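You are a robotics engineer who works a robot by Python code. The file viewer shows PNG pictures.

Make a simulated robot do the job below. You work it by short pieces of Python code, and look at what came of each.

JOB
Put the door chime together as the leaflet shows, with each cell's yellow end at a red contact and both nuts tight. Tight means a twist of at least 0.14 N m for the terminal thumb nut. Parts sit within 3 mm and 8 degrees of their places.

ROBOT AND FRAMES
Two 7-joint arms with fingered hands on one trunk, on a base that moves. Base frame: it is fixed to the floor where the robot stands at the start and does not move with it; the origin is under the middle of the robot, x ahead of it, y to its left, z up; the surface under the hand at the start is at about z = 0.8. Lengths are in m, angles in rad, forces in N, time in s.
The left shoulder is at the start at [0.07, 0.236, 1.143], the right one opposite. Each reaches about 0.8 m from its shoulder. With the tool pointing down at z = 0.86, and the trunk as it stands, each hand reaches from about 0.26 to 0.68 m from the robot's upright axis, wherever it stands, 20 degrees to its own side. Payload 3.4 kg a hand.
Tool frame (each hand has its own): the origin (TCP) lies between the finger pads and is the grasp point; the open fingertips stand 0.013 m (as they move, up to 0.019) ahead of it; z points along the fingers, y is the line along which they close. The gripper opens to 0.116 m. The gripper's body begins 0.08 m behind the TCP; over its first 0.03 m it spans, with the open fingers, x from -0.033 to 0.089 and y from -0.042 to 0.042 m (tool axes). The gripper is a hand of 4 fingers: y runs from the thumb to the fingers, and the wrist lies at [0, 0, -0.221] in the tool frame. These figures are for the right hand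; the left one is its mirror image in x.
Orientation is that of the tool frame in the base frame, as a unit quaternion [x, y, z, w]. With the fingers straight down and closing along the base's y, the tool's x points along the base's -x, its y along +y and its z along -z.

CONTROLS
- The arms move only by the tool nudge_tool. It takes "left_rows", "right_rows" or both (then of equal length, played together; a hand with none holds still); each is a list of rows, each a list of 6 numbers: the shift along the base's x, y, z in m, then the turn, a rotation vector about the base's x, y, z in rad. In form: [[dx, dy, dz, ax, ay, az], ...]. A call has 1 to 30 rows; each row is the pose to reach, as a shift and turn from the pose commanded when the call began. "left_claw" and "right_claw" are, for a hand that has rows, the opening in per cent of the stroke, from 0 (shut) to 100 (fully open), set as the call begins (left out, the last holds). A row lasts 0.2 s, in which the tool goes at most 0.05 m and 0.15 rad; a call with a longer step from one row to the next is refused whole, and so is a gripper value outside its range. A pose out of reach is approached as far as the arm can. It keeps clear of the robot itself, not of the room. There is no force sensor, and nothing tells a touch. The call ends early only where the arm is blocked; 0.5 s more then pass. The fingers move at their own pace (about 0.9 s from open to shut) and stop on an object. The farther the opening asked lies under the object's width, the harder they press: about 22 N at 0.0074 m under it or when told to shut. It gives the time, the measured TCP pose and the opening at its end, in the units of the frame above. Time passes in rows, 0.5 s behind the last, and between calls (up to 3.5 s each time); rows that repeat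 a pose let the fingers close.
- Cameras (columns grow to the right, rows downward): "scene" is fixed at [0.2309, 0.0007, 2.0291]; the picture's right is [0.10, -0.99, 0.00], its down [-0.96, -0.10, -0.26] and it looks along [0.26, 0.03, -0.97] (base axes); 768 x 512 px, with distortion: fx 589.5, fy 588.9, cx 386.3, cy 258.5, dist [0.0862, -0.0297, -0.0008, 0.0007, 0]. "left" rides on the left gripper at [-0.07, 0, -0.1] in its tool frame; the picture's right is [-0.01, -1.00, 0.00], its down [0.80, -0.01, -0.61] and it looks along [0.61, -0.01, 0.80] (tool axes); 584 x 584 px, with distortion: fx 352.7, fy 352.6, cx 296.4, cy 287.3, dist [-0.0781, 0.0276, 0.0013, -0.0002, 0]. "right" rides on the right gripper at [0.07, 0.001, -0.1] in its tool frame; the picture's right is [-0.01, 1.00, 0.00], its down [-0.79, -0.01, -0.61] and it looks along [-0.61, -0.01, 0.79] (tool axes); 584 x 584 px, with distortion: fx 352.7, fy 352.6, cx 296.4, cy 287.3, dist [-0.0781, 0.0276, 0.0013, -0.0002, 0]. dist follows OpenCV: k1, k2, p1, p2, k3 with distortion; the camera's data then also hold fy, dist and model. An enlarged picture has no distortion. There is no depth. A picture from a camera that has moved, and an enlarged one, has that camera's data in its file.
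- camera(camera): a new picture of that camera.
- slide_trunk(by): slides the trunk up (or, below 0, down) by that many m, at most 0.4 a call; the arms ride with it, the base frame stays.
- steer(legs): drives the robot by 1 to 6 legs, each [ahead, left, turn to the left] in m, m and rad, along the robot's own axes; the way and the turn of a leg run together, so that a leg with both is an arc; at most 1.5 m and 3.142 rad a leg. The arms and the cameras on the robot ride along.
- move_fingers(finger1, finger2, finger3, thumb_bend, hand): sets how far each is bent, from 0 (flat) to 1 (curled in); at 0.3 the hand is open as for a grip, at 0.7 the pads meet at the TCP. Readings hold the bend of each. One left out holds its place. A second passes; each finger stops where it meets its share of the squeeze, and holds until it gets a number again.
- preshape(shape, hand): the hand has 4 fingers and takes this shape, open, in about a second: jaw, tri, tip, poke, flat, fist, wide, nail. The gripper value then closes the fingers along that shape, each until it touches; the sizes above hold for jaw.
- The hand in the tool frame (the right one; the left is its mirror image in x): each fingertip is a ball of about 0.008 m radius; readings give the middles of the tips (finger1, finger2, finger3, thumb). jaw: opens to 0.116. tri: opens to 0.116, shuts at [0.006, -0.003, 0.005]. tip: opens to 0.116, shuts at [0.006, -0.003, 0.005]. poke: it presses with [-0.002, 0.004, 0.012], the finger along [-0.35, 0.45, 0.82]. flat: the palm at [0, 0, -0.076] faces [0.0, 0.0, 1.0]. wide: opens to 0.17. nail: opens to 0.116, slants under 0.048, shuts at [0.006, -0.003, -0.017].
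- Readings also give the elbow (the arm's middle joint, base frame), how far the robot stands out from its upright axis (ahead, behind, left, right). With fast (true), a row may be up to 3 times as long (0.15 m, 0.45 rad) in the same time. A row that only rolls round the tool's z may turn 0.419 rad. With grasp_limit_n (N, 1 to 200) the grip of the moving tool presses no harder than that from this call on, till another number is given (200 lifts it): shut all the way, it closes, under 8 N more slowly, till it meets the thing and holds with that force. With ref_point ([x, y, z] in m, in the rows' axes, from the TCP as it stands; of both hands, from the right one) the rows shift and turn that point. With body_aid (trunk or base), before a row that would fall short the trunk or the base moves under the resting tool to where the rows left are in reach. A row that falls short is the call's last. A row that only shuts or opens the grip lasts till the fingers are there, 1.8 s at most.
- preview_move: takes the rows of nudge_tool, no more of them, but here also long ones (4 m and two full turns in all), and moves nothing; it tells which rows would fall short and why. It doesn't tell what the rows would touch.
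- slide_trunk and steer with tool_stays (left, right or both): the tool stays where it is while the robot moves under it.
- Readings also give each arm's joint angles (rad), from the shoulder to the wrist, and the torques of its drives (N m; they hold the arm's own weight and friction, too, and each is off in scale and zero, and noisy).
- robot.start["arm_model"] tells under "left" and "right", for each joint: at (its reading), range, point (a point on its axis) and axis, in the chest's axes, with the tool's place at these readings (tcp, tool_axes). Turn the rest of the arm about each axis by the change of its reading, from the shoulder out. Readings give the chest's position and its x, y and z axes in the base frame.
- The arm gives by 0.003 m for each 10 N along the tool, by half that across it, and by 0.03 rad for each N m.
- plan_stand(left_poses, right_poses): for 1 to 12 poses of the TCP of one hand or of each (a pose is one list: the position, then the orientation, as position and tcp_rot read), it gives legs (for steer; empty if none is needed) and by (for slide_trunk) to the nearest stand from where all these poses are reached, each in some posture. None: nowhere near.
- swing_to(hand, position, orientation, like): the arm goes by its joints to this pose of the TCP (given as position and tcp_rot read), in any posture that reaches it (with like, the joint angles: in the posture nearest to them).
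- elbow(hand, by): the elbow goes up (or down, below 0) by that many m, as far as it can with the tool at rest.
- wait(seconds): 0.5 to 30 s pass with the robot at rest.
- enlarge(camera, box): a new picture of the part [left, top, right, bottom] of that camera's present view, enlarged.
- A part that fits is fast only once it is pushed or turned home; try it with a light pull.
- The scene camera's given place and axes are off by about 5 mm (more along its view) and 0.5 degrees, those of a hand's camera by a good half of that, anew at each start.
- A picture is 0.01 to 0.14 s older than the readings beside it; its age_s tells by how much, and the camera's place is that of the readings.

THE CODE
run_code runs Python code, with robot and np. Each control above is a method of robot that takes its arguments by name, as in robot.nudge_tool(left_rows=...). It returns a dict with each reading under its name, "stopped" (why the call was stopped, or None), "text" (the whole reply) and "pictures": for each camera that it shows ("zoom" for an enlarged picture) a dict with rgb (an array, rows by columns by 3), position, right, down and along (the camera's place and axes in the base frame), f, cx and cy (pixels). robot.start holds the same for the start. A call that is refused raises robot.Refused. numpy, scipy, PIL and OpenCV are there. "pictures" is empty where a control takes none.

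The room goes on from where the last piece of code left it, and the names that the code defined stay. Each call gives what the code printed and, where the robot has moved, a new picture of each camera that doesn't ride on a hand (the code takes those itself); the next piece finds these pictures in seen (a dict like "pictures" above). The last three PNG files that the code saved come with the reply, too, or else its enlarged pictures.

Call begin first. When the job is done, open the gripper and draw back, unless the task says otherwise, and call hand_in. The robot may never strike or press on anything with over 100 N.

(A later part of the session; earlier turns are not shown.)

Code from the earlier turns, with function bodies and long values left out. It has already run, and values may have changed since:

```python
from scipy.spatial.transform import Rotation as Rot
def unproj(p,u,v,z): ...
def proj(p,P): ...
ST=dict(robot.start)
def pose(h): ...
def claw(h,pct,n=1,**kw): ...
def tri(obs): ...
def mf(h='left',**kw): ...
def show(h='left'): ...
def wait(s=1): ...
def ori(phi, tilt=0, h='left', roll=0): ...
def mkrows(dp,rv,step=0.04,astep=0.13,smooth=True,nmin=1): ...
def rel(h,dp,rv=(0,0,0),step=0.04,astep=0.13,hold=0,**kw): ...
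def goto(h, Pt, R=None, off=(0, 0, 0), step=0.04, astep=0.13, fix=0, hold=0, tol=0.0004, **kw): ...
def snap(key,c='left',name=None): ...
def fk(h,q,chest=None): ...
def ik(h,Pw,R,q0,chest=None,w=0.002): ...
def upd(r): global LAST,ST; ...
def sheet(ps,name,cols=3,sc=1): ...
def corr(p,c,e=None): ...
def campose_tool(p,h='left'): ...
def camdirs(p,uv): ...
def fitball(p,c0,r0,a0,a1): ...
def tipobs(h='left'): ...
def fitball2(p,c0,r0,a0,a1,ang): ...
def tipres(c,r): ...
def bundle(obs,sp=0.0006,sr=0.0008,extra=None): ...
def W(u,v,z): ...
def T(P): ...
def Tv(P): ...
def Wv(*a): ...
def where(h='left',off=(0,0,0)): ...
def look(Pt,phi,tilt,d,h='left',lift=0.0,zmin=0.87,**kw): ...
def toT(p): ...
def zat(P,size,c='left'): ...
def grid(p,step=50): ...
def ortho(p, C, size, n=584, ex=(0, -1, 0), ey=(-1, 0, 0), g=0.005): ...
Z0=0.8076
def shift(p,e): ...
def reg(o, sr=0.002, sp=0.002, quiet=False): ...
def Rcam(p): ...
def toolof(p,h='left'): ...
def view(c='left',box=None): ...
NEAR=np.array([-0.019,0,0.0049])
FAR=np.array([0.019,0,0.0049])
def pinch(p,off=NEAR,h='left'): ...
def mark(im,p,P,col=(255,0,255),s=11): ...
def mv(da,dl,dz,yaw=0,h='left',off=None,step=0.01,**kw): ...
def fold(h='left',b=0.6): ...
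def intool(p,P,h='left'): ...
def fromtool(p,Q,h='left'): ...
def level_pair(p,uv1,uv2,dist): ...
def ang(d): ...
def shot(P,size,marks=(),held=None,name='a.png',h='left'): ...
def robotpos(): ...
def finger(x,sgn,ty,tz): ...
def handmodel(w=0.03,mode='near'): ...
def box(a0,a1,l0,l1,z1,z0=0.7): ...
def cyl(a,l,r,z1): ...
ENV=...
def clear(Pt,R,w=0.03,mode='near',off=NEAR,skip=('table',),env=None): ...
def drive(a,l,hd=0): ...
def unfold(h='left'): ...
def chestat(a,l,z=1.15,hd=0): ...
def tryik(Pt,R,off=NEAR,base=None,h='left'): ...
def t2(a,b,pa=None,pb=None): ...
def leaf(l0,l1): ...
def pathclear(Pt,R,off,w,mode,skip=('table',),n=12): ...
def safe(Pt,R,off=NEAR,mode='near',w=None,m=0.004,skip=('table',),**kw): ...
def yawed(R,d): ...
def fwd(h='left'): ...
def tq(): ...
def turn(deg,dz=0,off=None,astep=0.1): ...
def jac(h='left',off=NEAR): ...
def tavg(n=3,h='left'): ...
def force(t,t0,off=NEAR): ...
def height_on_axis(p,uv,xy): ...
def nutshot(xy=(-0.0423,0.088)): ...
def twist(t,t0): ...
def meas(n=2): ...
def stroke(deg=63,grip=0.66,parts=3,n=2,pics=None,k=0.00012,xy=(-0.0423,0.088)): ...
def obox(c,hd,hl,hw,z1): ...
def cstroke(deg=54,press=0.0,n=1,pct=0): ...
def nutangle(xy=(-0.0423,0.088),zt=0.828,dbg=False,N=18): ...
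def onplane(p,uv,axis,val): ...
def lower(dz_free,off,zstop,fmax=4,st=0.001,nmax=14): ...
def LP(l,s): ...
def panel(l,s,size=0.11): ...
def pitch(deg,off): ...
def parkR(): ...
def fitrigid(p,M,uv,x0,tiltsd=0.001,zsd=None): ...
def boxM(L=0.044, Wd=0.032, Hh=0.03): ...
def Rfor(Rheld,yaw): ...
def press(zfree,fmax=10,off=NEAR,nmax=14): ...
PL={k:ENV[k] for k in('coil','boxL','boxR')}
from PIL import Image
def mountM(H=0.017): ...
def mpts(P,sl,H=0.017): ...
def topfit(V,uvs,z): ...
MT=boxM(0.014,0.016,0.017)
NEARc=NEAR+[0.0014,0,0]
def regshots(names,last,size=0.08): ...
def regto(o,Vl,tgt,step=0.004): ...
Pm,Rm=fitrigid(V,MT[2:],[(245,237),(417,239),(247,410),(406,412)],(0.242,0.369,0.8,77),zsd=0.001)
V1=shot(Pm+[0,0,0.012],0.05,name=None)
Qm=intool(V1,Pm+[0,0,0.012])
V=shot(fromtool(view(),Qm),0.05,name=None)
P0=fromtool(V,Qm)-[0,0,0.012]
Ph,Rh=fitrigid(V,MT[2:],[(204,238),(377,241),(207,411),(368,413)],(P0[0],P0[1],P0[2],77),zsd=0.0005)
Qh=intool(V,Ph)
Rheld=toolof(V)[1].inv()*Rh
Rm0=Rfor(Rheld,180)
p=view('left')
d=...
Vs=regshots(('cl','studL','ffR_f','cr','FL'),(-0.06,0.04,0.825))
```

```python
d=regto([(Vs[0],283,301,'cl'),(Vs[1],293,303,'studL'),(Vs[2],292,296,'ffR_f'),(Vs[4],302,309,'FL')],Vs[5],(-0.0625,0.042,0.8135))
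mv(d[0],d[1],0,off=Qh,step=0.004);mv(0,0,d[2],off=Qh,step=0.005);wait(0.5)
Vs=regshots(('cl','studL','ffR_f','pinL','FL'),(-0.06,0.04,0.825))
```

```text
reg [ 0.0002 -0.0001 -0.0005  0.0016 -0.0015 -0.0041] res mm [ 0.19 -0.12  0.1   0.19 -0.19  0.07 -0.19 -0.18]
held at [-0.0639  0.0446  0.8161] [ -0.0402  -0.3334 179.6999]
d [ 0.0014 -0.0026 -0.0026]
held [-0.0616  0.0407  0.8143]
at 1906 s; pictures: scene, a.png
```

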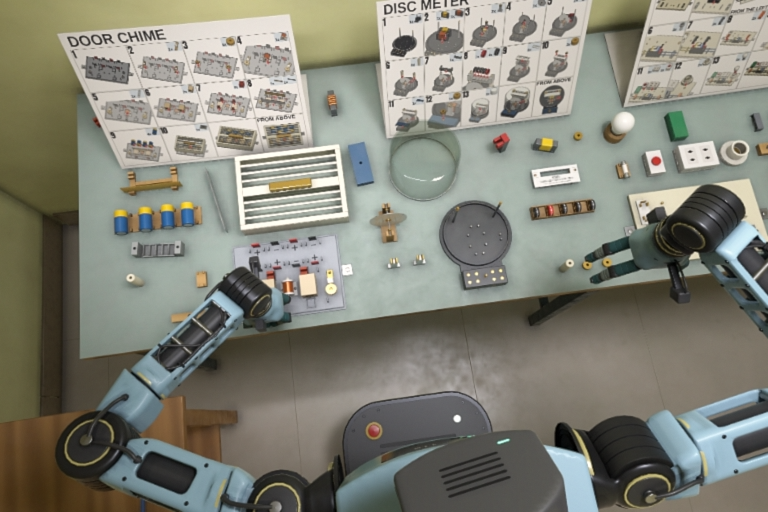

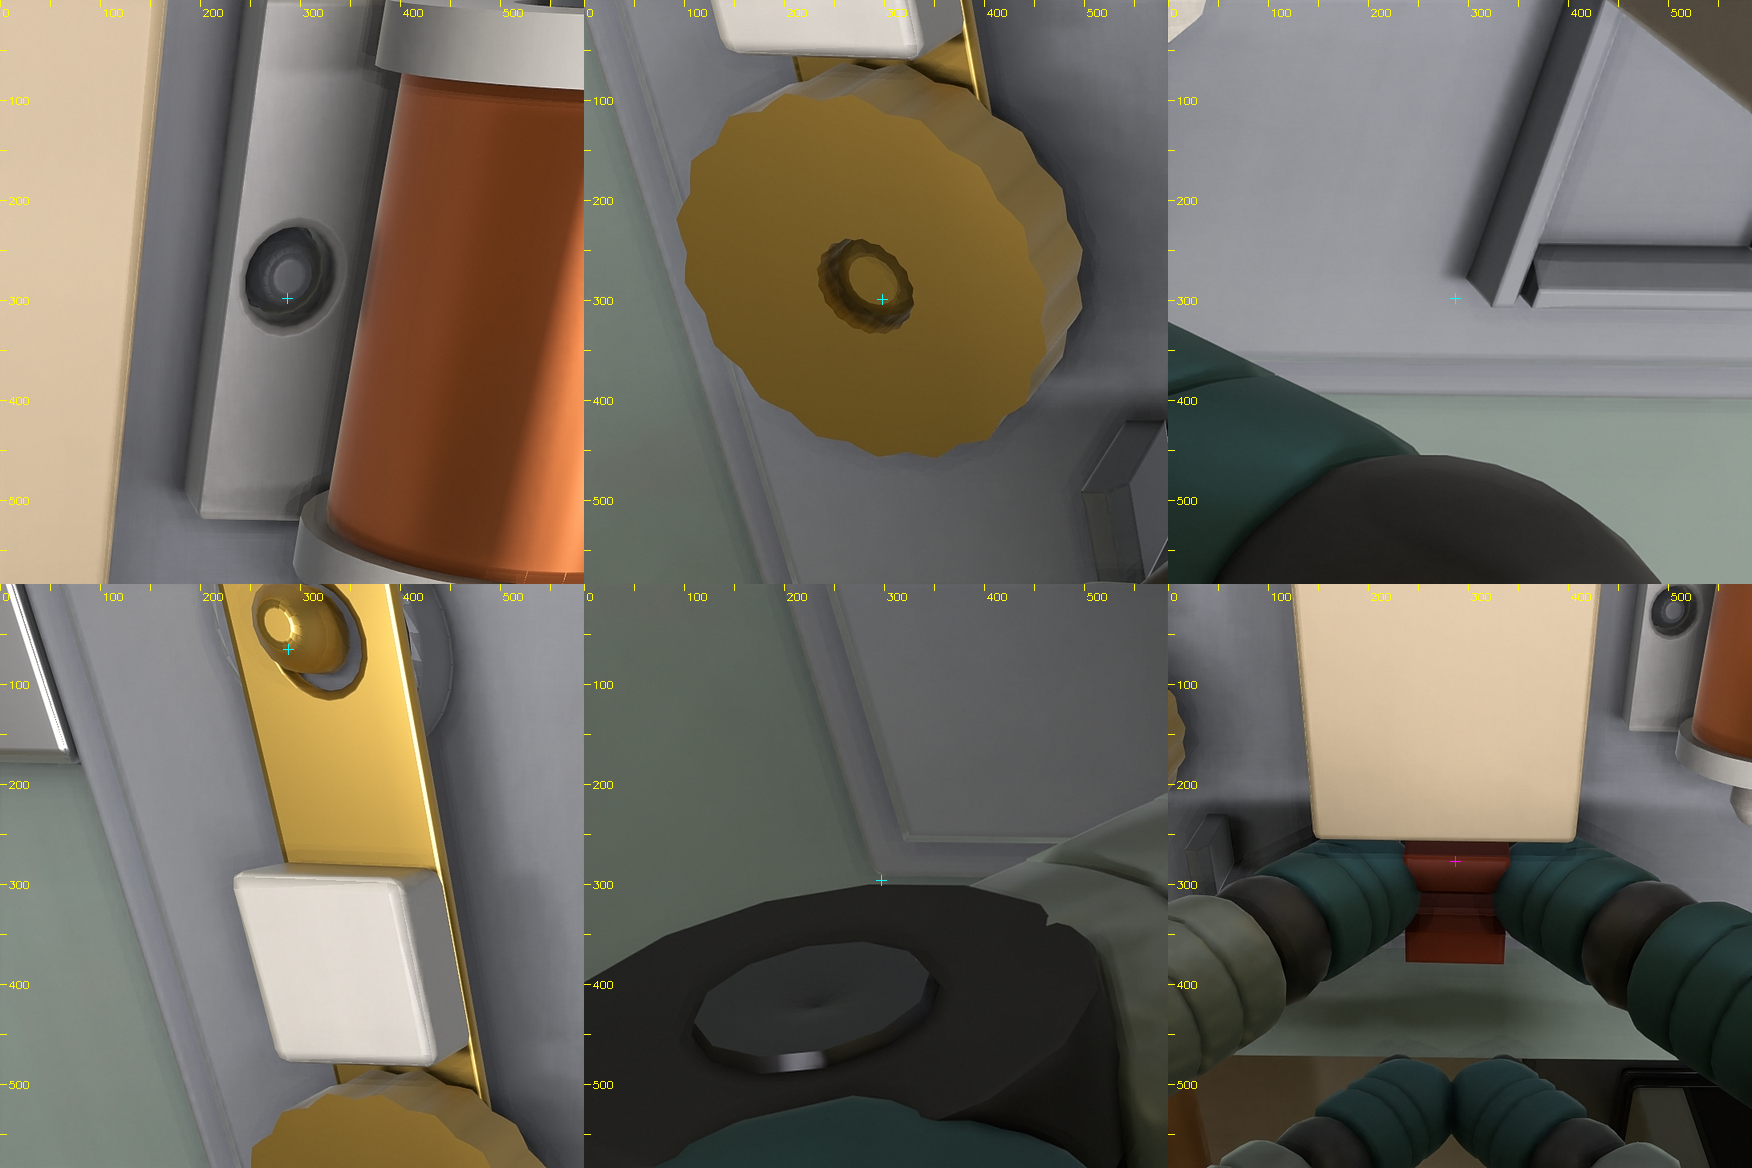

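```python
d=regto([(Vs[0],289,277,'cl'),(Vs[1],289,280,'studL'),(Vs[2],299,279,'ffR_f'),(Vs[3],281,41,'pinL')],Vs[5],(-0.0627,0.042,0.8125))
mv(d[0],d[1],0,off=Qh,step=0.004)
F=lower(min(d[2],-0.0002),Qh,0.8072,fmax=3.5,nmax=6);show()
Vs=regshots(('cl','studL','ffR_f','pinL'),(-0.0625,0.042,0.824),0.04)
```

```text
reg [-0.0013 -0.     -0.0003  0.0009 -0.0007 -0.0013] res mm [ 0.12 -0.12  0.2   0.03 -0.2   0.14 -0.14 -0.01]
held at [-0.0629  0.0407  0.814 ] [  0.1283  -0.3897 179.812 ]
d [ 0.0002  0.0013 -0.0015]
0.8113 F [-0.2 -0.2  0. ] | 0.8105 F [0.  0.1 0. ] | 0.8096 F [ 0.1  0.1 -0. ] | 0.8087 F [-0.4  0.1  0.4] | 0.8073 F [-0.3  0.1  0.1] | 0.8068 F [-0.6 -0.   1.5] | 
jaw 0.0101 [0.67, 0.71, 0.71, 0.66] [[-0.0193, 0.0122, 0.0037], [0.0197, 0.0069, 0.0021], [0.0191, -0.0057, 0.0024], [-0.0183, -0.0136, 0.0039]]
held [-0.0603  0.0407  0.8068]
at 1918 s; pictures: scene, a.png
```

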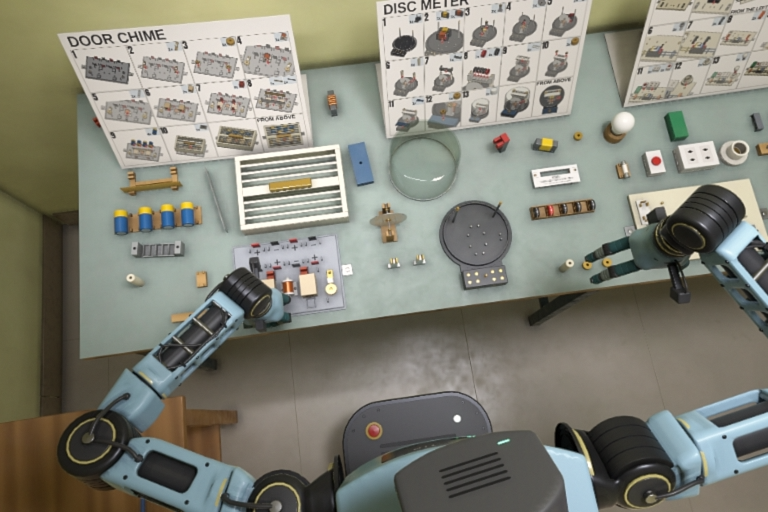

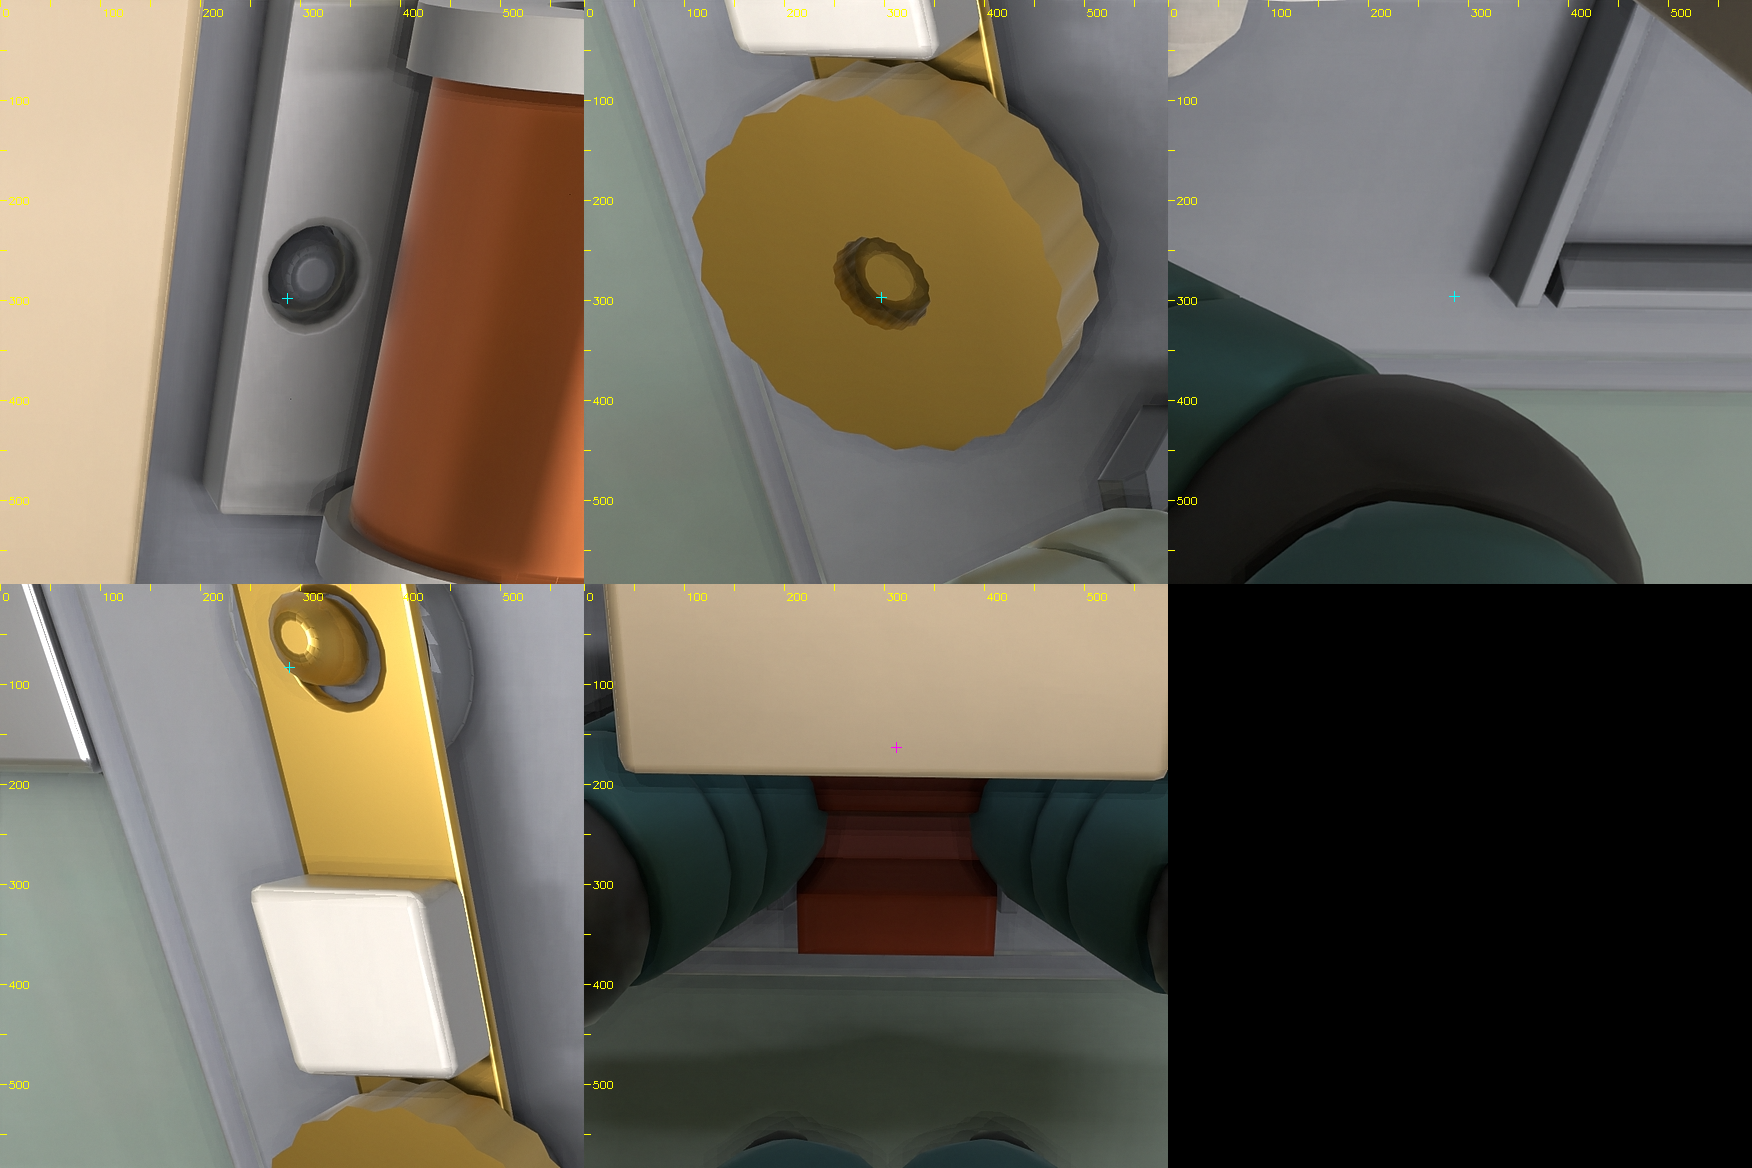

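```python
e=reg([(Vs[0],314,273,'cl'),(Vs[1],305,277,'studL'),(Vs[2],322,276,'ffR_f'),(Vs[3],297,55,'pinL')])
Vc=shift(Vs[4],e);print(fromtool(Vc,Qh),unproj(Vc,214,369,0.8246),unproj(Vc,410,372,0.8246))
claw('left',15.5,3);wait(0.5)
mv(0,0,0.018,step=0.004);wait(0.5)
V1=shot((-0.0625,0.042,0.824),0.05,name=None)
claw('left',0,3);mv(-0.001,0,0)
press(0.8335,fmax=7,nmax=8)
mv(0,0,0.03);V2=shot((-0.0625,0.03,0.824),0.1,name=None);sheet([V1['im'],V2['im']],'a.png',2)
```

```text
reg [-0.0016  0.0013 -0.0007  0.0006 -0.0003 -0.0021] res mm [-0.06 -0.02  0.24  0.09 -0.09  0.12 -0.1  -0.12]
[-0.0619  0.042   0.8061] [-0.0693  0.0488  0.8246] [-0.0694  0.0349  0.8246]
0.8326 0.2 | 0.8331 0.5 | 0.8323 5.2 | 0.8322 6.1 | 0.8319 10.7 |
at 1933 s; pictures: scene, a.png
```

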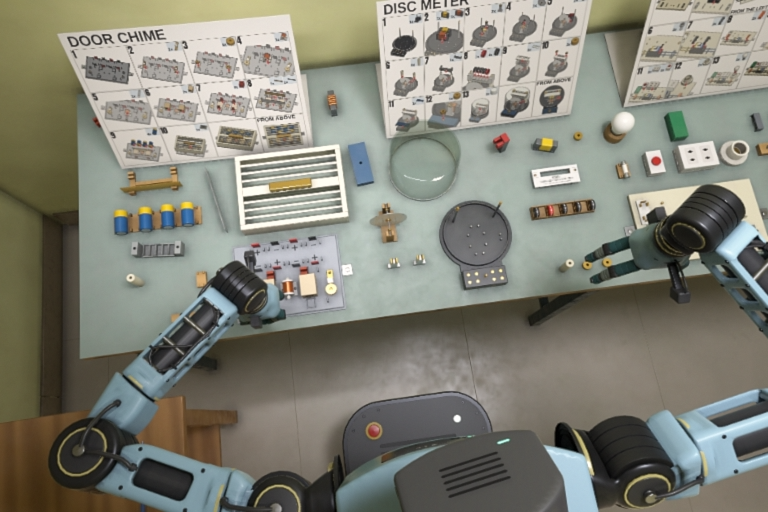

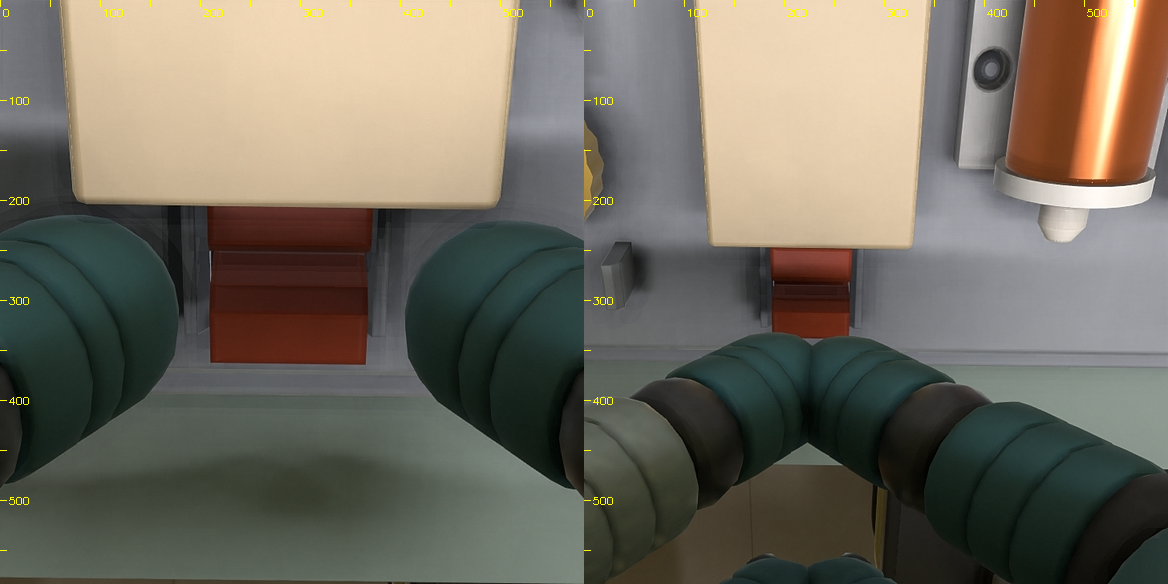

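```python
goto('left',(-0.0625,0.06,0.96),ori(130,0),off=NEAR);goto('left',(0.0,0.2,0.97),ori(30,0),off=NEAR)
P2r=(0.4112,0.3795,0.8125)
for ph in (30,):
  for on,off in(('N',NEAR),('F',FAR)):
    for tl in (-20,0,10,20,30,40):
        out=[]
        for ro in (0,-5,-10,-15,-20):
            cl=clear(P2r,ori(ph,tl,roll=ro),0.024,'all',off,skip=('red2',))
            cl=[x for x in cl if not(x[1]=='table' and x[0]>0.001)][0];out.append('%d:%.0f %s'%(ro,cl[0]*1000,cl[1]))
        print(ph,on,tl,' | '.join(out))
```

```text
30 N -20 0:-57 wall | -5:-48 wall | -10:-39 wall | -15:-30 wall | -20:-21 wall
30 N 0 0:-7 leafC | -5:2 leafC | -10:12 leafC | -15:-0 table | -20:-2 table
30 N 10 0:-13 leafC | -5:-0 leafC | -10:7 leafC | -15:-0 table | -20:-2 table
30 N 20 0:-10 leafC | -5:-0 leafC | -10:-0 leafC | -15:-0 table | -20:-2 table
30 N 30 0:-18 leafC | -5:-10 leafC | -10:-14 leafC | -15:-5 leafC | -20:-2 table
30 N 40 0:-14 leafC | -5:-16 leafC | -10:-14 leafC | -15:-11 leafC | -20:-8 leafC
30 F -20 0:-26 wall | -5:-16 wall | -10:-7 wall | -15:-0 table | -20:-2 table
30 F 0 0:-14 leafC | -5:-1 leafC | -10:2 leafC | -15:-0 table | -20:-2 table
30 F 10 0:-14 leafC | -5:-13 leafC | -10:-11 leafC | -15:-7 table | -20:-8 table
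30 F 20 0:-17 leafC | -5:-12 leafC | -10:-14 leafC | -15:-14 leafC | -20:-14 table
30 F 30 0:-14 leafC | -5:-16 leafC | -10:-17 table | -15:-19 table | -20:-20 table
30 F 40 0:-20 table | -5:-21 table | -10:-23 table | -15:-24 table | -20:-25 table
at 1939 s; pictures: scene
```

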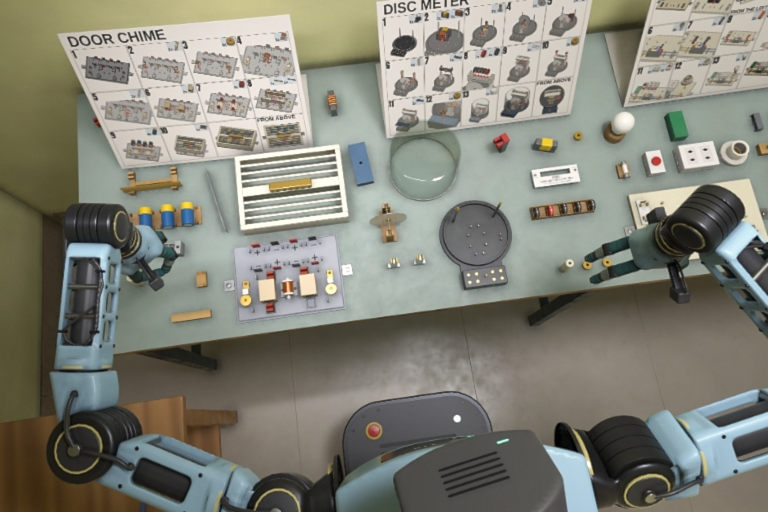

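```python
p=view('scene')
im=ortho(p,(-0.15,0.1,0.0),1.0,n=800,g=0.1);Image.fromarray(im).save('a.png')
print(ST['chest position'],T(np.array(ST['chest position'])));print([k for k in ST.keys()])
def armclear(q,ch):
    pts=fk('left',q,ch)[2];E=T(pts[3]);Wr=T(pts[5]);S=np.array([E+(Wr-E)*s for s in np.linspace(0,1,12)])
    return min((float((ENV[k](S)-0.06).min()),k) for k in ('leafC','wall','lwall'))
q0=np.array([1.5,0.9,-1.8,0.9,1.7,-1.2,-0.8])
for base in ((-0.27,-0.02,1.12,0),(-0.25,-0.02,1.12,0),(-0.27,-0.02,1.12,-15),(-0.28,0.0,1.12,-25)):
    ch=chestat(*base);out=[]
    for ph,tl,ro in ((30,0,-10),(30,10,-12),(30,15,-13),(20,10,-10),(20,20,-10),(15,25,-10),(10,30,-8)):
        R=ori(ph,tl,roll=ro);q,e=ik('left',W(*P2r)-R.apply(NEAR),R,q0,ch)
        cl=[x for x in clear(P2r,R,0.026,'all',NEAR,skip=('red2','table'))][0]
        out.append('(%d,%d,%d) e%.3f q4 %.2f cl%.0f arm%.0f'%(ph,tl,ro,e,q[3],cl[0]*1000,armclear(q,ch)[0]*1000))
    print(base,*out,sep='\n   ')
```

```text
[0.0789, -0.1311, 1.1655] [-0.4811 -0.2497  1.1655]
['stopped', 'text', 'time_s', 'left_position', 'left_tcp_rot', 'left_width', 'left_shape', 'left_bend', 'left_fingertips', 'left_joint angles', 'left_joint torques', 'left_elbow', 'right_position', 'right_tcp_rot', 'right_width', 'right_shape', 'right_bend', 'right_fingertips', 'right_joint angles', 'right_joint torques', 'right_elbow', 'trunk travel left (down, up)', 'robot x, y, heading', 'stands out', 'chest position', 'chest axes', 'pictures', 'arm_model', "left joints allow a turn about the tool's z of", "right joints allow a turn about the tool's z of", 'left hand out of reach, approached as far as the arm can', 'right hand out of reach, approached as far as the arm can']
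(-0.27, -0.02, 1.12, 0)
   (30,0,-10) e0.058 q4 0.20 cl12 arm36
   (30,10,-12) e0.026 q4 0.20 cl10 arm34
   (30,15,-13) e0.010 q4 0.20 cl9 arm33
   (20,10,-10) e0.032 q4 0.20 cl17 arm32
   (20,20,-10) e0.001 q4 0.23 cl4 arm28
   (15,25,-10) e0.000 q4 0.62 cl4 arm37
   (10,30,-8) e0.000 q4 0.81 cl1 arm43
(-0.25, -0.02, 1.12, 0)
   (30,0,-10) e0.042 q4 0.20 cl12 arm28
   (30,10,-12) e0.010 q4 0.20 cl10 arm28
   (30,15,-13) e0.000 q4 0.50 cl9 arm28
   (20,10,-10) e0.017 q4 0.20 cl17 arm25
   (20,20,-10) e0.000 q4 0.69 cl4 arm28
   (15,25,-10) e0.000 q4 0.86 cl4 arm37
   (10,30,-8) e0.000 q4 1.00 cl1 arm43
(-0.27, -0.02, 1.12, -15)
   (30,0,-10) e0.021 q4 0.20 cl12 arm22
   (30,10,-12) e0.000 q4 0.63 cl10 arm25
   (30,15,-13) e0.000 q4 0.87 cl9 arm28
   (20,10,-10) e0.000 q4 0.50 cl17 arm21
   (20,20,-10) e0.000 q4 0.98 cl4 arm28
   (15,25,-10) e0.000 q4 1.10 cl4 arm37
   (10,30,-8) e0.000 q4 1.20 cl1 arm42
(-0.28, 0.0, 1.12, -25)
   (30,0,-10) e0.005 q4 0.21 cl12 arm23
   (30,10,-12) e0.000 q4 0.88 cl10 arm25
   (30,15,-13) e0.000 q4 1.06 cl9 arm28
   (20,10,-10) e0.000 q4 0.80 cl17 arm21
   (20,20,-10) e0.000 q4 1.15 cl4 arm28
   (15,25,-10) e0.000 q4 1.24 cl4 arm37
   (10,30,-8) e0.000 q4 1.33 cl1 arm42
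at 1939 s; pictures: a.png
```

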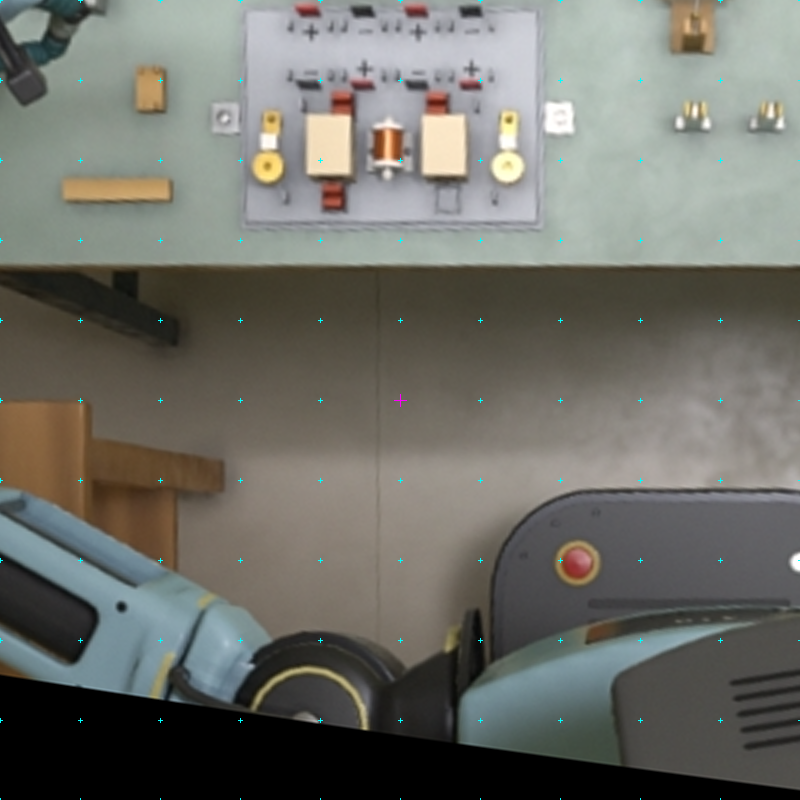

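```python
goto('left',(-0.13,0.21,0.98),ori(42,0),off=NEAR,left_claw=24)
drive(-0.45,-0.04);drive(-0.33,-0.04,-15);drive(-0.272,-0.035,-15);where('left',NEAR);where('right')
R2=ori(28,10,roll=-11)
zt=Tv(R2.apply([0,0,1]));print(zt)
for s in (0.1,0.07,0.04,0.02,0): 
    P=np.array(P2r)-zt*s+[0,0.1*s,0];print(P,clear(P,R2,0.027,'all',NEAR,skip=('red2',))[:3])
    q,e=ik('left',W(*P)-R2.apply(NEAR),R2,np.array(ST['left_joint angles']));print(q.round(2),round(e,4),armclear(q,None))
```

```text
robot at [-0.4821 -0.2506] heading -0.1 chest z 1.1655 [0.426, 0.263, 0.567, 0.571]
robot at [-0.4561 -0.0375] heading 0.2 chest z 1.164 [0.426, 0.263, 0.567, 0.571]
robot at [-0.4561 -0.0375] heading 0.2 chest z 1.164 [0.426, 0.263, 0.567, 0.571]
robot at [-0.3321 -0.0555] heading -15.3 chest z 1.1647 [0.425, 0.263, 0.568, 0.571]
robot at [-0.3321 -0.0555] heading -15.3 chest z 1.1647 [0.425, 0.263, 0.568, 0.571]
robot at [-0.273  -0.0342] heading -15.1 chest z 1.1645 [0.427, 0.263, 0.568, 0.571]
left pt [0.1856 0.3142 0.9823] phi 27.0 tilt -0.3 roll 0.0 q [1.431, 1.695, -1.306, 1.915, 1.632, -1.684, -0.614] w 0.0269
right pt [-0.0146 -0.4757  1.0697] phi -14.9 tilt -0.3 roll -0.0 q [2.334, 1.478, -1.941, 2.087, 1.831, -1.88, -0.937] w 0.1157
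[ 0.2415 -0.0844 -0.9667]
[0.387  0.3979 0.9092] [(0.0147, 'leafC'), (0.0514, 'wall'), (0.0974, 'table')]
[ 1.36  1.13 -1.32  0.77  1.58 -1.31 -1.19] 0.0001 (0.08340765399675826, 'wall')
[0.3943 0.3924 0.8802] [(0.0198, 'leafC'), (0.0442, 'wall'), (0.0684, 'table')]
[ 1.31  1.07 -1.32  0.69  1.6  -1.25 -1.22] 0.0001 (0.06826985323598381, 'leafC')
[0.4015 0.3869 0.8512] [(0.0171, 'leafC'), (0.0369, 'wall'), (0.0394, 'table')]
[ 1.26  0.98 -1.32  0.55  1.62 -1.2  -1.28] 0.0002 (0.0451470533321197, 'leafC')
[0.4064 0.3832 0.8318] [(0.015, 'leafC'), (0.0201, 'table'), (0.0321, 'wall')]
[ 1.25  0.89 -1.3   0.41  1.63 -1.18 -1.35] 0.0004 (0.03330096443116888, 'leafC')
[0.4112 0.3795 0.8125] [(0.0008, 'table'), (0.0108, 'leafC'), (0.0273, 'wall')]
[ 1.24  0.78 -1.29  0.22  1.65 -1.15 -1.44] 0.0034 (0.022678599701506486, 'leafC')
at 1947 s; pictures: scene
```

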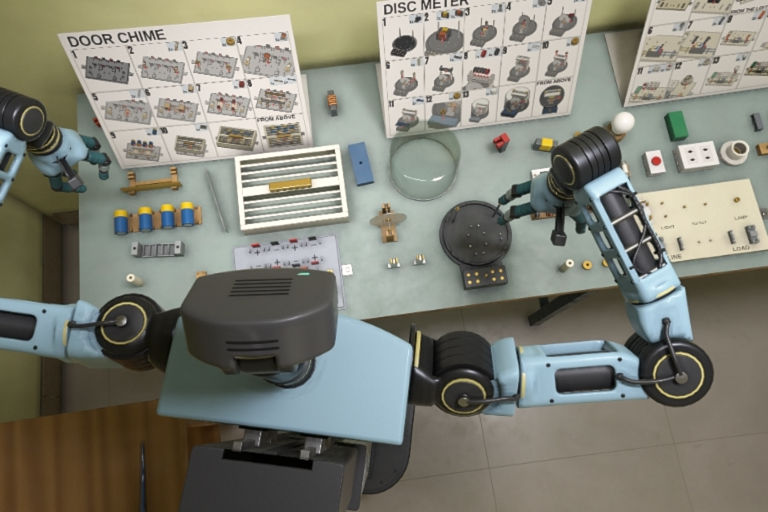

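```python
upd(robot.slide_trunk(by=-0.06,tool_stays='both'));robotpos();where('left',NEAR)
q,e=ik('left',W(*P2r)-R2.apply(NEAR),R2,np.array(ST['left_joint angles']));print(q.round(2),round(e,4),armclear(q,None))
print(safe((0.25,0.42,0.93),R2,mode='all'))
print(safe((0.38,0.405,0.90),R2,mode='all',step=0.02));wait(0.5);where('left',NEAR);robotpos()
p=view('left');Image.fromarray(p['rgb']).save('b.png')
V=shot((0.4112,0.3795,0.812),0.06)
```

```text
robot at [-0.273  -0.0342] heading -15.1 chest z 1.1076 [0.426, 0.263, 0.567, 0.565]
left pt [0.1862 0.3152 0.9833] phi 27.0 tilt -0.2 roll 0.2 q [1.566, 1.646, -1.248, 1.866, 1.669, -1.874, -0.604] w 0.0269
[ 1.32  0.94 -1.31  0.49  1.59 -1.25 -1.29] 0.0002 (0.02232576138213027, 'leafC')
[(0.0944, 'leafC'), (0.1077, 'cells')]
[(0.021, 'leafC'), (0.0585, 'wall')]
left pt [0.3786 0.4045 0.8997] phi 30.0 tilt 9.9 roll 10.6 q [1.457, 1.199, -1.309, 0.86, 1.539, -1.422, -1.154] w 0.027
robot at [-0.273  -0.0342] heading -15.1 chest z 1.1076 [0.579, 0.263, 0.671, 0.565]
at 1953 s; pictures: scene, b.png, a.png
```

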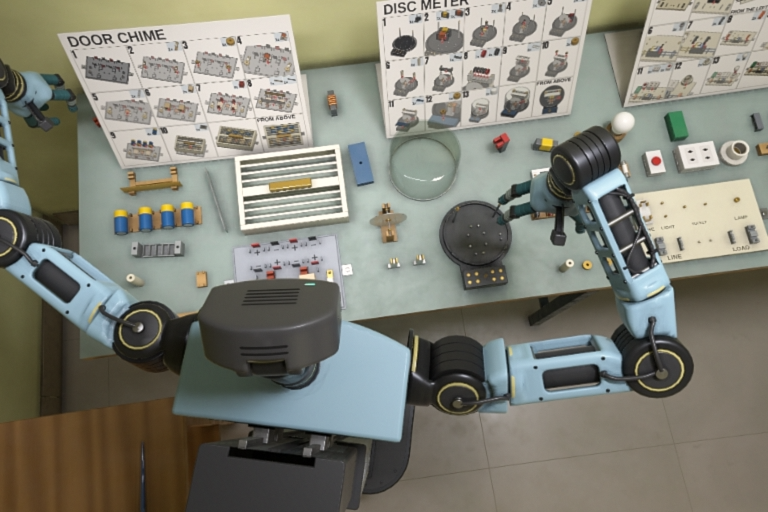

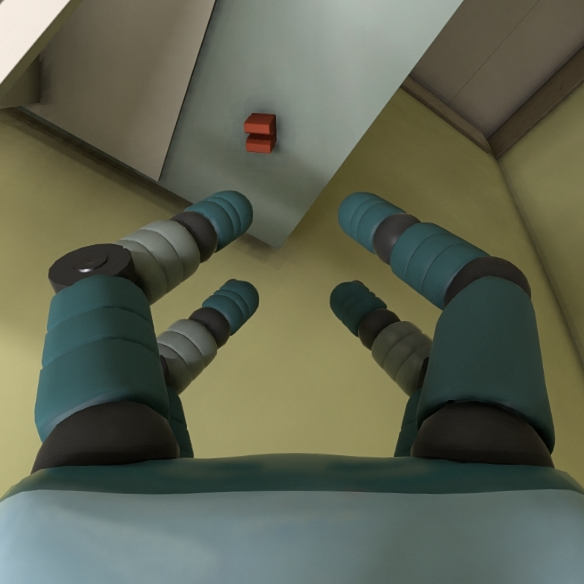

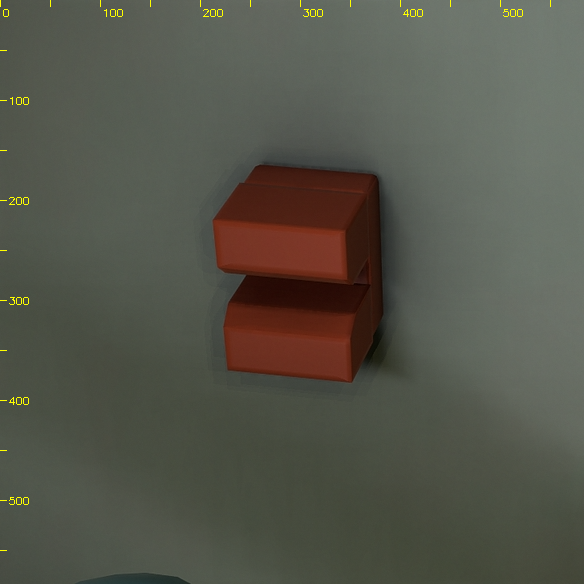

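```python
Pm,Rm=fitrigid(V,MT[2:],[(213,218),(345,228),(228,370),(352,382)],(0.4112,0.3795,0.8,30),zsd=0.0005)
P1_=Pm+[0,0,0.0125]-zt*0.03;d=P1_-pinch(V,NEARc);print(d)
print(pathclear(T(pose('left')[0]+pose('left')[1].apply(NEAR))+d,R2,NEAR,0.027,'all',('table','red2')))
r=mv(*d,step=0.01);print(r.get('stopped'),r.get('short'));wait(0.5);where('left',NEAR)
V=shot(Pm+[0,0,0.015],0.05);print(pinch(V,NEARc))
```

```text
fit [0.4092 0.3791 0.8002] yaw 28.8 tilt [-0. -0.] res [-0.8  0.2  0.   1.5 -0.  -0.9  0.9 -1. ]
[ 0.0212 -0.0241 -0.0589]
[(0.0111, 'leafC'), (0.0387, 'wall')]
None None
left pt [0.4013 0.381  0.842 ] phi 30.0 tilt 9.9 roll 10.6 q [1.342, 1.08, -1.306, 0.745, 1.557, -1.295, -1.164] w 0.027
[0.4033 0.3822 0.8424]
at 1956 s; pictures: scene, a.png
```

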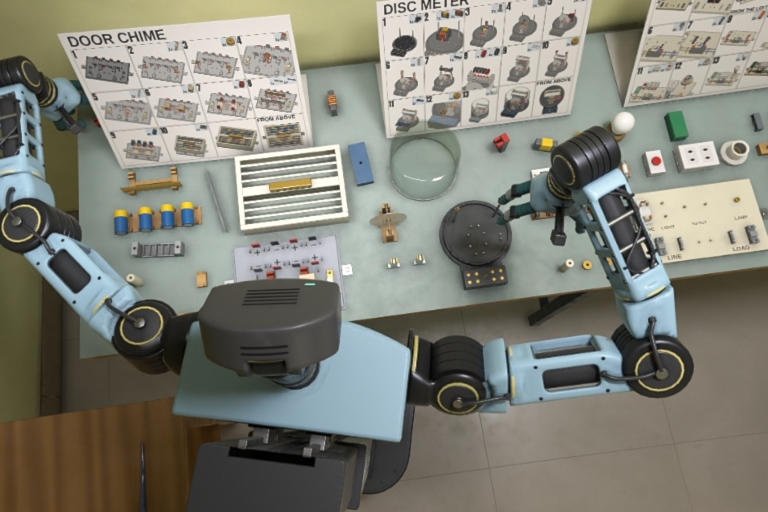

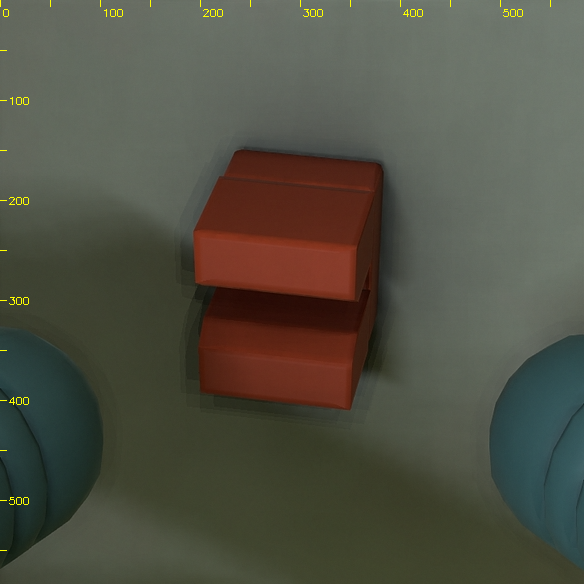

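```python
Pm,Rm=fitrigid(V,MT[2:],[(194,230),(356,247),(201,393),(350,409)],(0.4112,0.3795,0.8,30),zsd=0.001)
P1_=Pm+[0,0,0.0125]-zt*0.008;d=P1_-pinch(V,NEARc);print(d)
r=mv(*d,step=0.005);print(r.get('stopped'),r.get('short'));wait(0.5);where('left',NEAR)
V=shot(Pm+[0,0,0.015],0.05);print(pinch(V,NEARc))
s=view('scene',[0,40,150,140]);Image.fromarray(s['rgb']).save('b.png')
```

```text
fit [0.411  0.3789 0.8003] yaw 28.7 tilt [-0. -0.] res [-0.7  0.7  0.2  0.5 -0.2 -1.3  0.7 -0. ]
[ 0.0058 -0.0027 -0.0218]
None None
left pt [0.4071 0.3776 0.8207] phi 30.0 tilt 10.0 roll 10.8 q [1.306, 1.025, -1.299, 0.661, 1.564, -1.255, -1.197] w 0.027
[0.4086 0.3786 0.8201]
at 1958 s; pictures: scene, a.png, b.png
```

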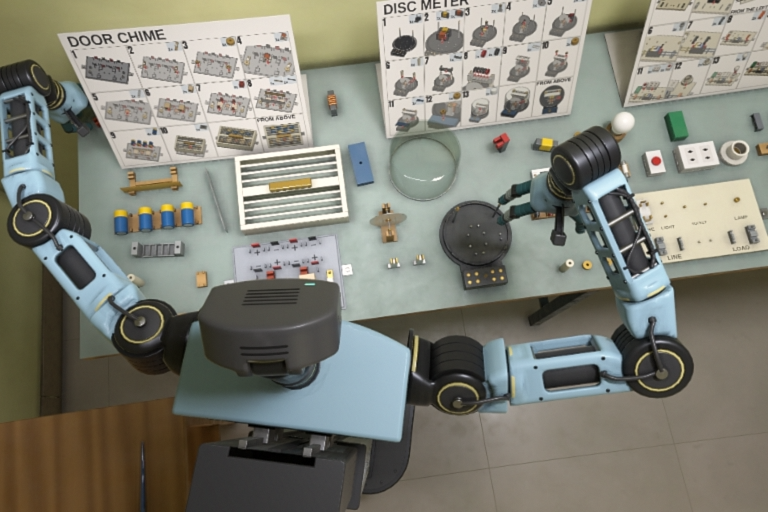

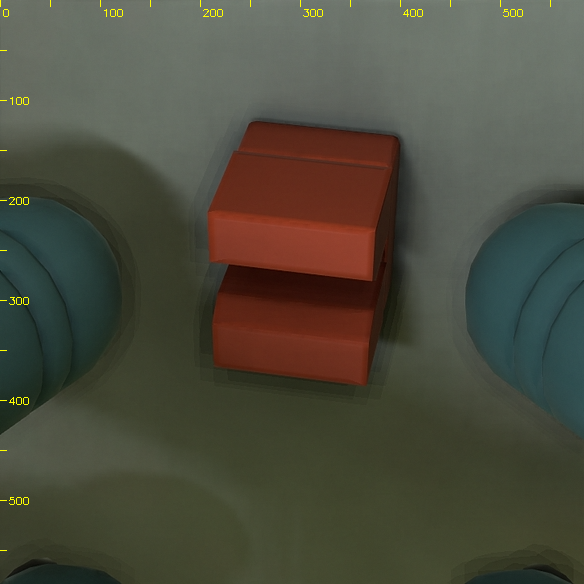

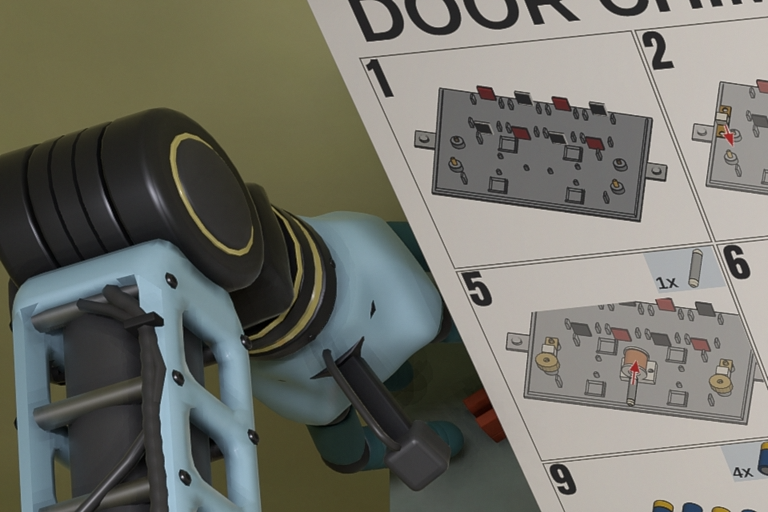

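```python
Pm,Rm=fitrigid(V,MT[2:],[(208,210),(376,228),(213,367),(367,385)],(0.4112,0.3795,0.8,30),zsd=0.001)
claw('left',20,2);show()
d=Pm+[0,0,0.0123]-pinch(V,NEARc);print(d)
r=mv(*d,step=0.003);print(r.get('stopped'),r.get('short'));wait(0.5);where('left',NEAR)
V=shot(Pm+[0,0,0.012],0.05);print(pinch(V,NEARc))
```

```text
fit [0.4096 0.3786 0.8011] yaw 28.6 tilt [-0. -0.] res [-1.1  0.   0.1  1.1  0.8 -1.4  0.3  0. ]
jaw 0.022 [0.64, 0.64, 0.64, 0.62] [[-0.0193, 0.0183, 0.0043], [0.0189, 0.0179, 0.004], [0.0186, -0.0174, 0.0036], [-0.0177, -0.0178, 0.0039]]
[ 0.001  -0.0001 -0.0068]
None None
left pt [0.4085 0.3774 0.8135] phi 30.0 tilt 9.9 roll 10.6 q [1.299, 1.0, -1.295, 0.623, 1.566, -1.244, -1.216] w 0.0222
[0.4104 0.3785 0.8135]
at 1960 s; pictures: scene, a.png
```

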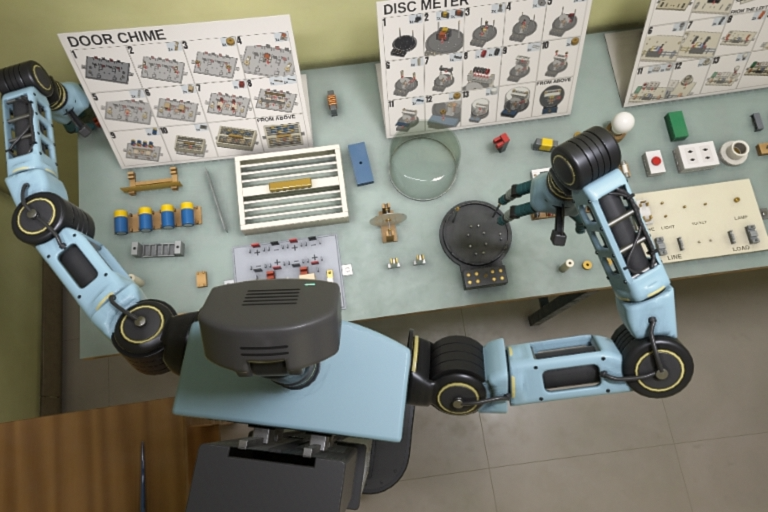

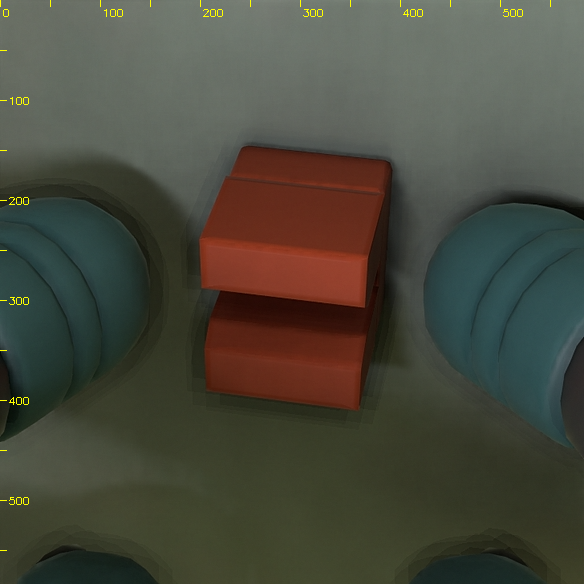

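```python
Pm,Rm=fitrigid(V,MT[2:],[(200,237),(368,254),(206,392),(360,410)],(0.4112,0.3795,0.8,30),zsd=0.001)
d=Pm+[0,0,0.012]-pinch(V,NEARc);print(d)
mv(d[0],d[1],max(d[2],-0.001));claw('left',7,5);wait(0.5);show()
V1=shot(Pm+[0,0,0.012],0.05,name=None);Qm=intool(V1,Pm+[0,0,0.012])
mv(*(-zt*0.012),step=0.003);wait(0.5);V=shot(fromtool(view(),Qm),0.05,name=None);show()
sheet([V1['im'],V['im']],'a.png',2)
```

```text
fit [0.4095 0.3788 0.8007] yaw 28.9 tilt [-0. -0.] res [-1.8  0.1  0.5  1.8  0.7 -1.6  0.7 -0.5]
[-0.001   0.0003 -0.0007]
jaw 0.0124 [0.67, 0.71, 0.71, 0.66] [[-0.0191, 0.0136, 0.0041], [0.0193, 0.007, 0.002], [0.0187, -0.0067, 0.0021], [-0.0185, -0.0132, 0.0034]]
jaw 0.0124 [0.67, 0.71, 0.71, 0.66] [[-0.0191, 0.0136, 0.0041], [0.0193, 0.007, 0.002], [0.0187, -0.0067, 0.0021], [-0.0185, -0.0132, 0.0034]]
at 1965 s; pictures: scene, a.png
```

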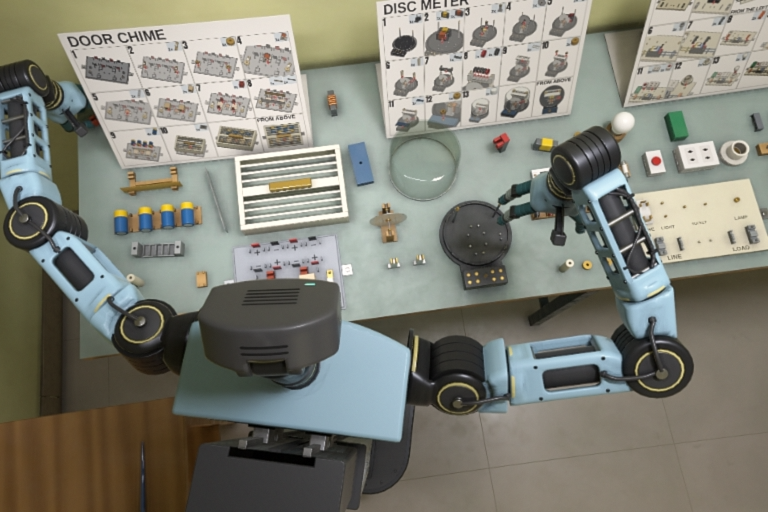

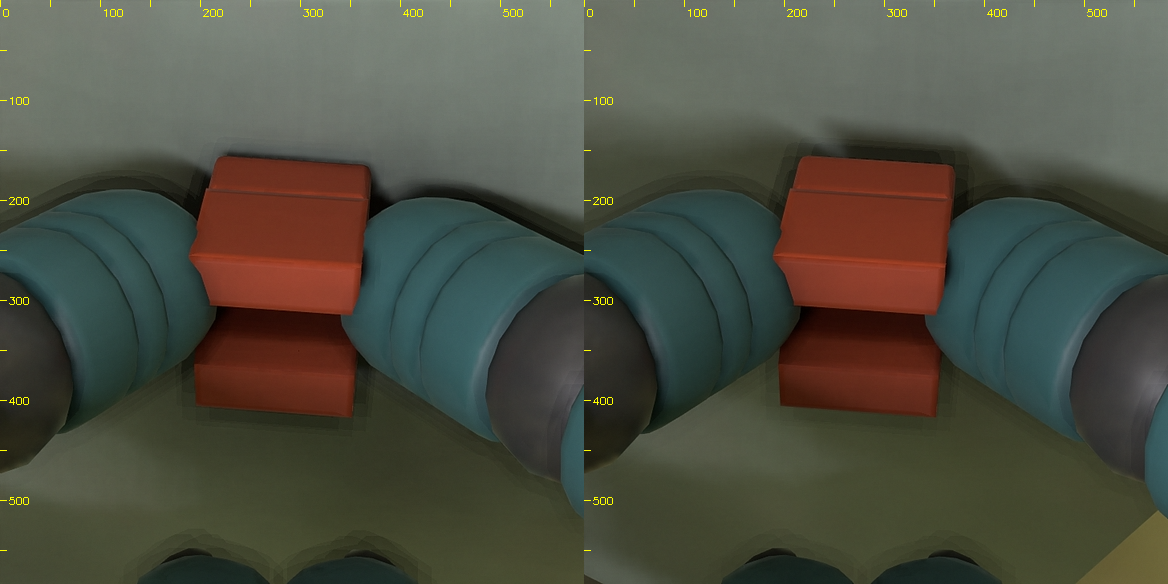

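```python
P0=fromtool(V,Qm)-[0,0,0.012]
MT2=np.array(MT);MT2[:2,1]*=0.96;MT2[:2,0]+=0.0006
Ph,Rh=fitrigid(V,MT2,[(217,155),(372,165),(189,255),(361,266),(196,406),(352,417)],(P0[0],P0[1],P0[2],29),tiltsd=0.3)
Qh=intool(V,Ph);Rheld=toolof(V)[1].inv()*Rh;print(Qh,np.degrees((Rot.from_euler('x',np.pi)*Rheld).as_rotvec()))
del ENV['red2']
print(safe((0.385,0.40,0.89),R2,mode='all',step=0.01))
print(safe((0.28,0.40,0.90),R2,mode='all',step=0.02))
Rs=Rfor(Rheld,80)
print(clear((0.245,0.375,0.8),Rs,0.024,'all',Qh,skip=())[:4])
print(safe((0.245,0.378,0.87),Rs,off=Qh,mode='all'))
print(safe((0.245,0.378,0.81),Rs,off=Qh,mode='all',step=0.01,fix=1));wait(0.5);where('left',Qh)
V=shot(fromtool(view(),Qm),0.05,held=Qh)
```

```text
fit [0.4086 0.3799 0.8125] yaw 28.5 tilt [-5.2 -1. ] res [ 3.  -0.4 -3.2 -1.3  0.2 -0.4  0.  -0.1  0.1  1.  -0.3  1.3]
[-0.0183 -0.0012  0.0164] [ 5.6022  9.1182 -0.32  ]
[(0.0109, 'leafC'), (0.0354, 'wall')]
[(0.021, 'leafC'), (0.0748, 'wall')]
[(0.0017, 'table'), (0.006, 'cells'), (0.0288, 'leafC'), (0.0317, 'rack')]
[(0.0468, 'cells'), (0.0575, 'brass')]
[(0.0119, 'cells'), (0.0327, 'brass')]
left pt [0.2443 0.3777 0.8083] phi 80.7 tilt 9.3 roll 5.6 q [1.089, 1.676, -1.3, 1.761, 1.393, -1.293, 0.23] w 0.0097
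held [0.2448 0.3784 0.8081]
at 1974 s; pictures: scene, a.png
```

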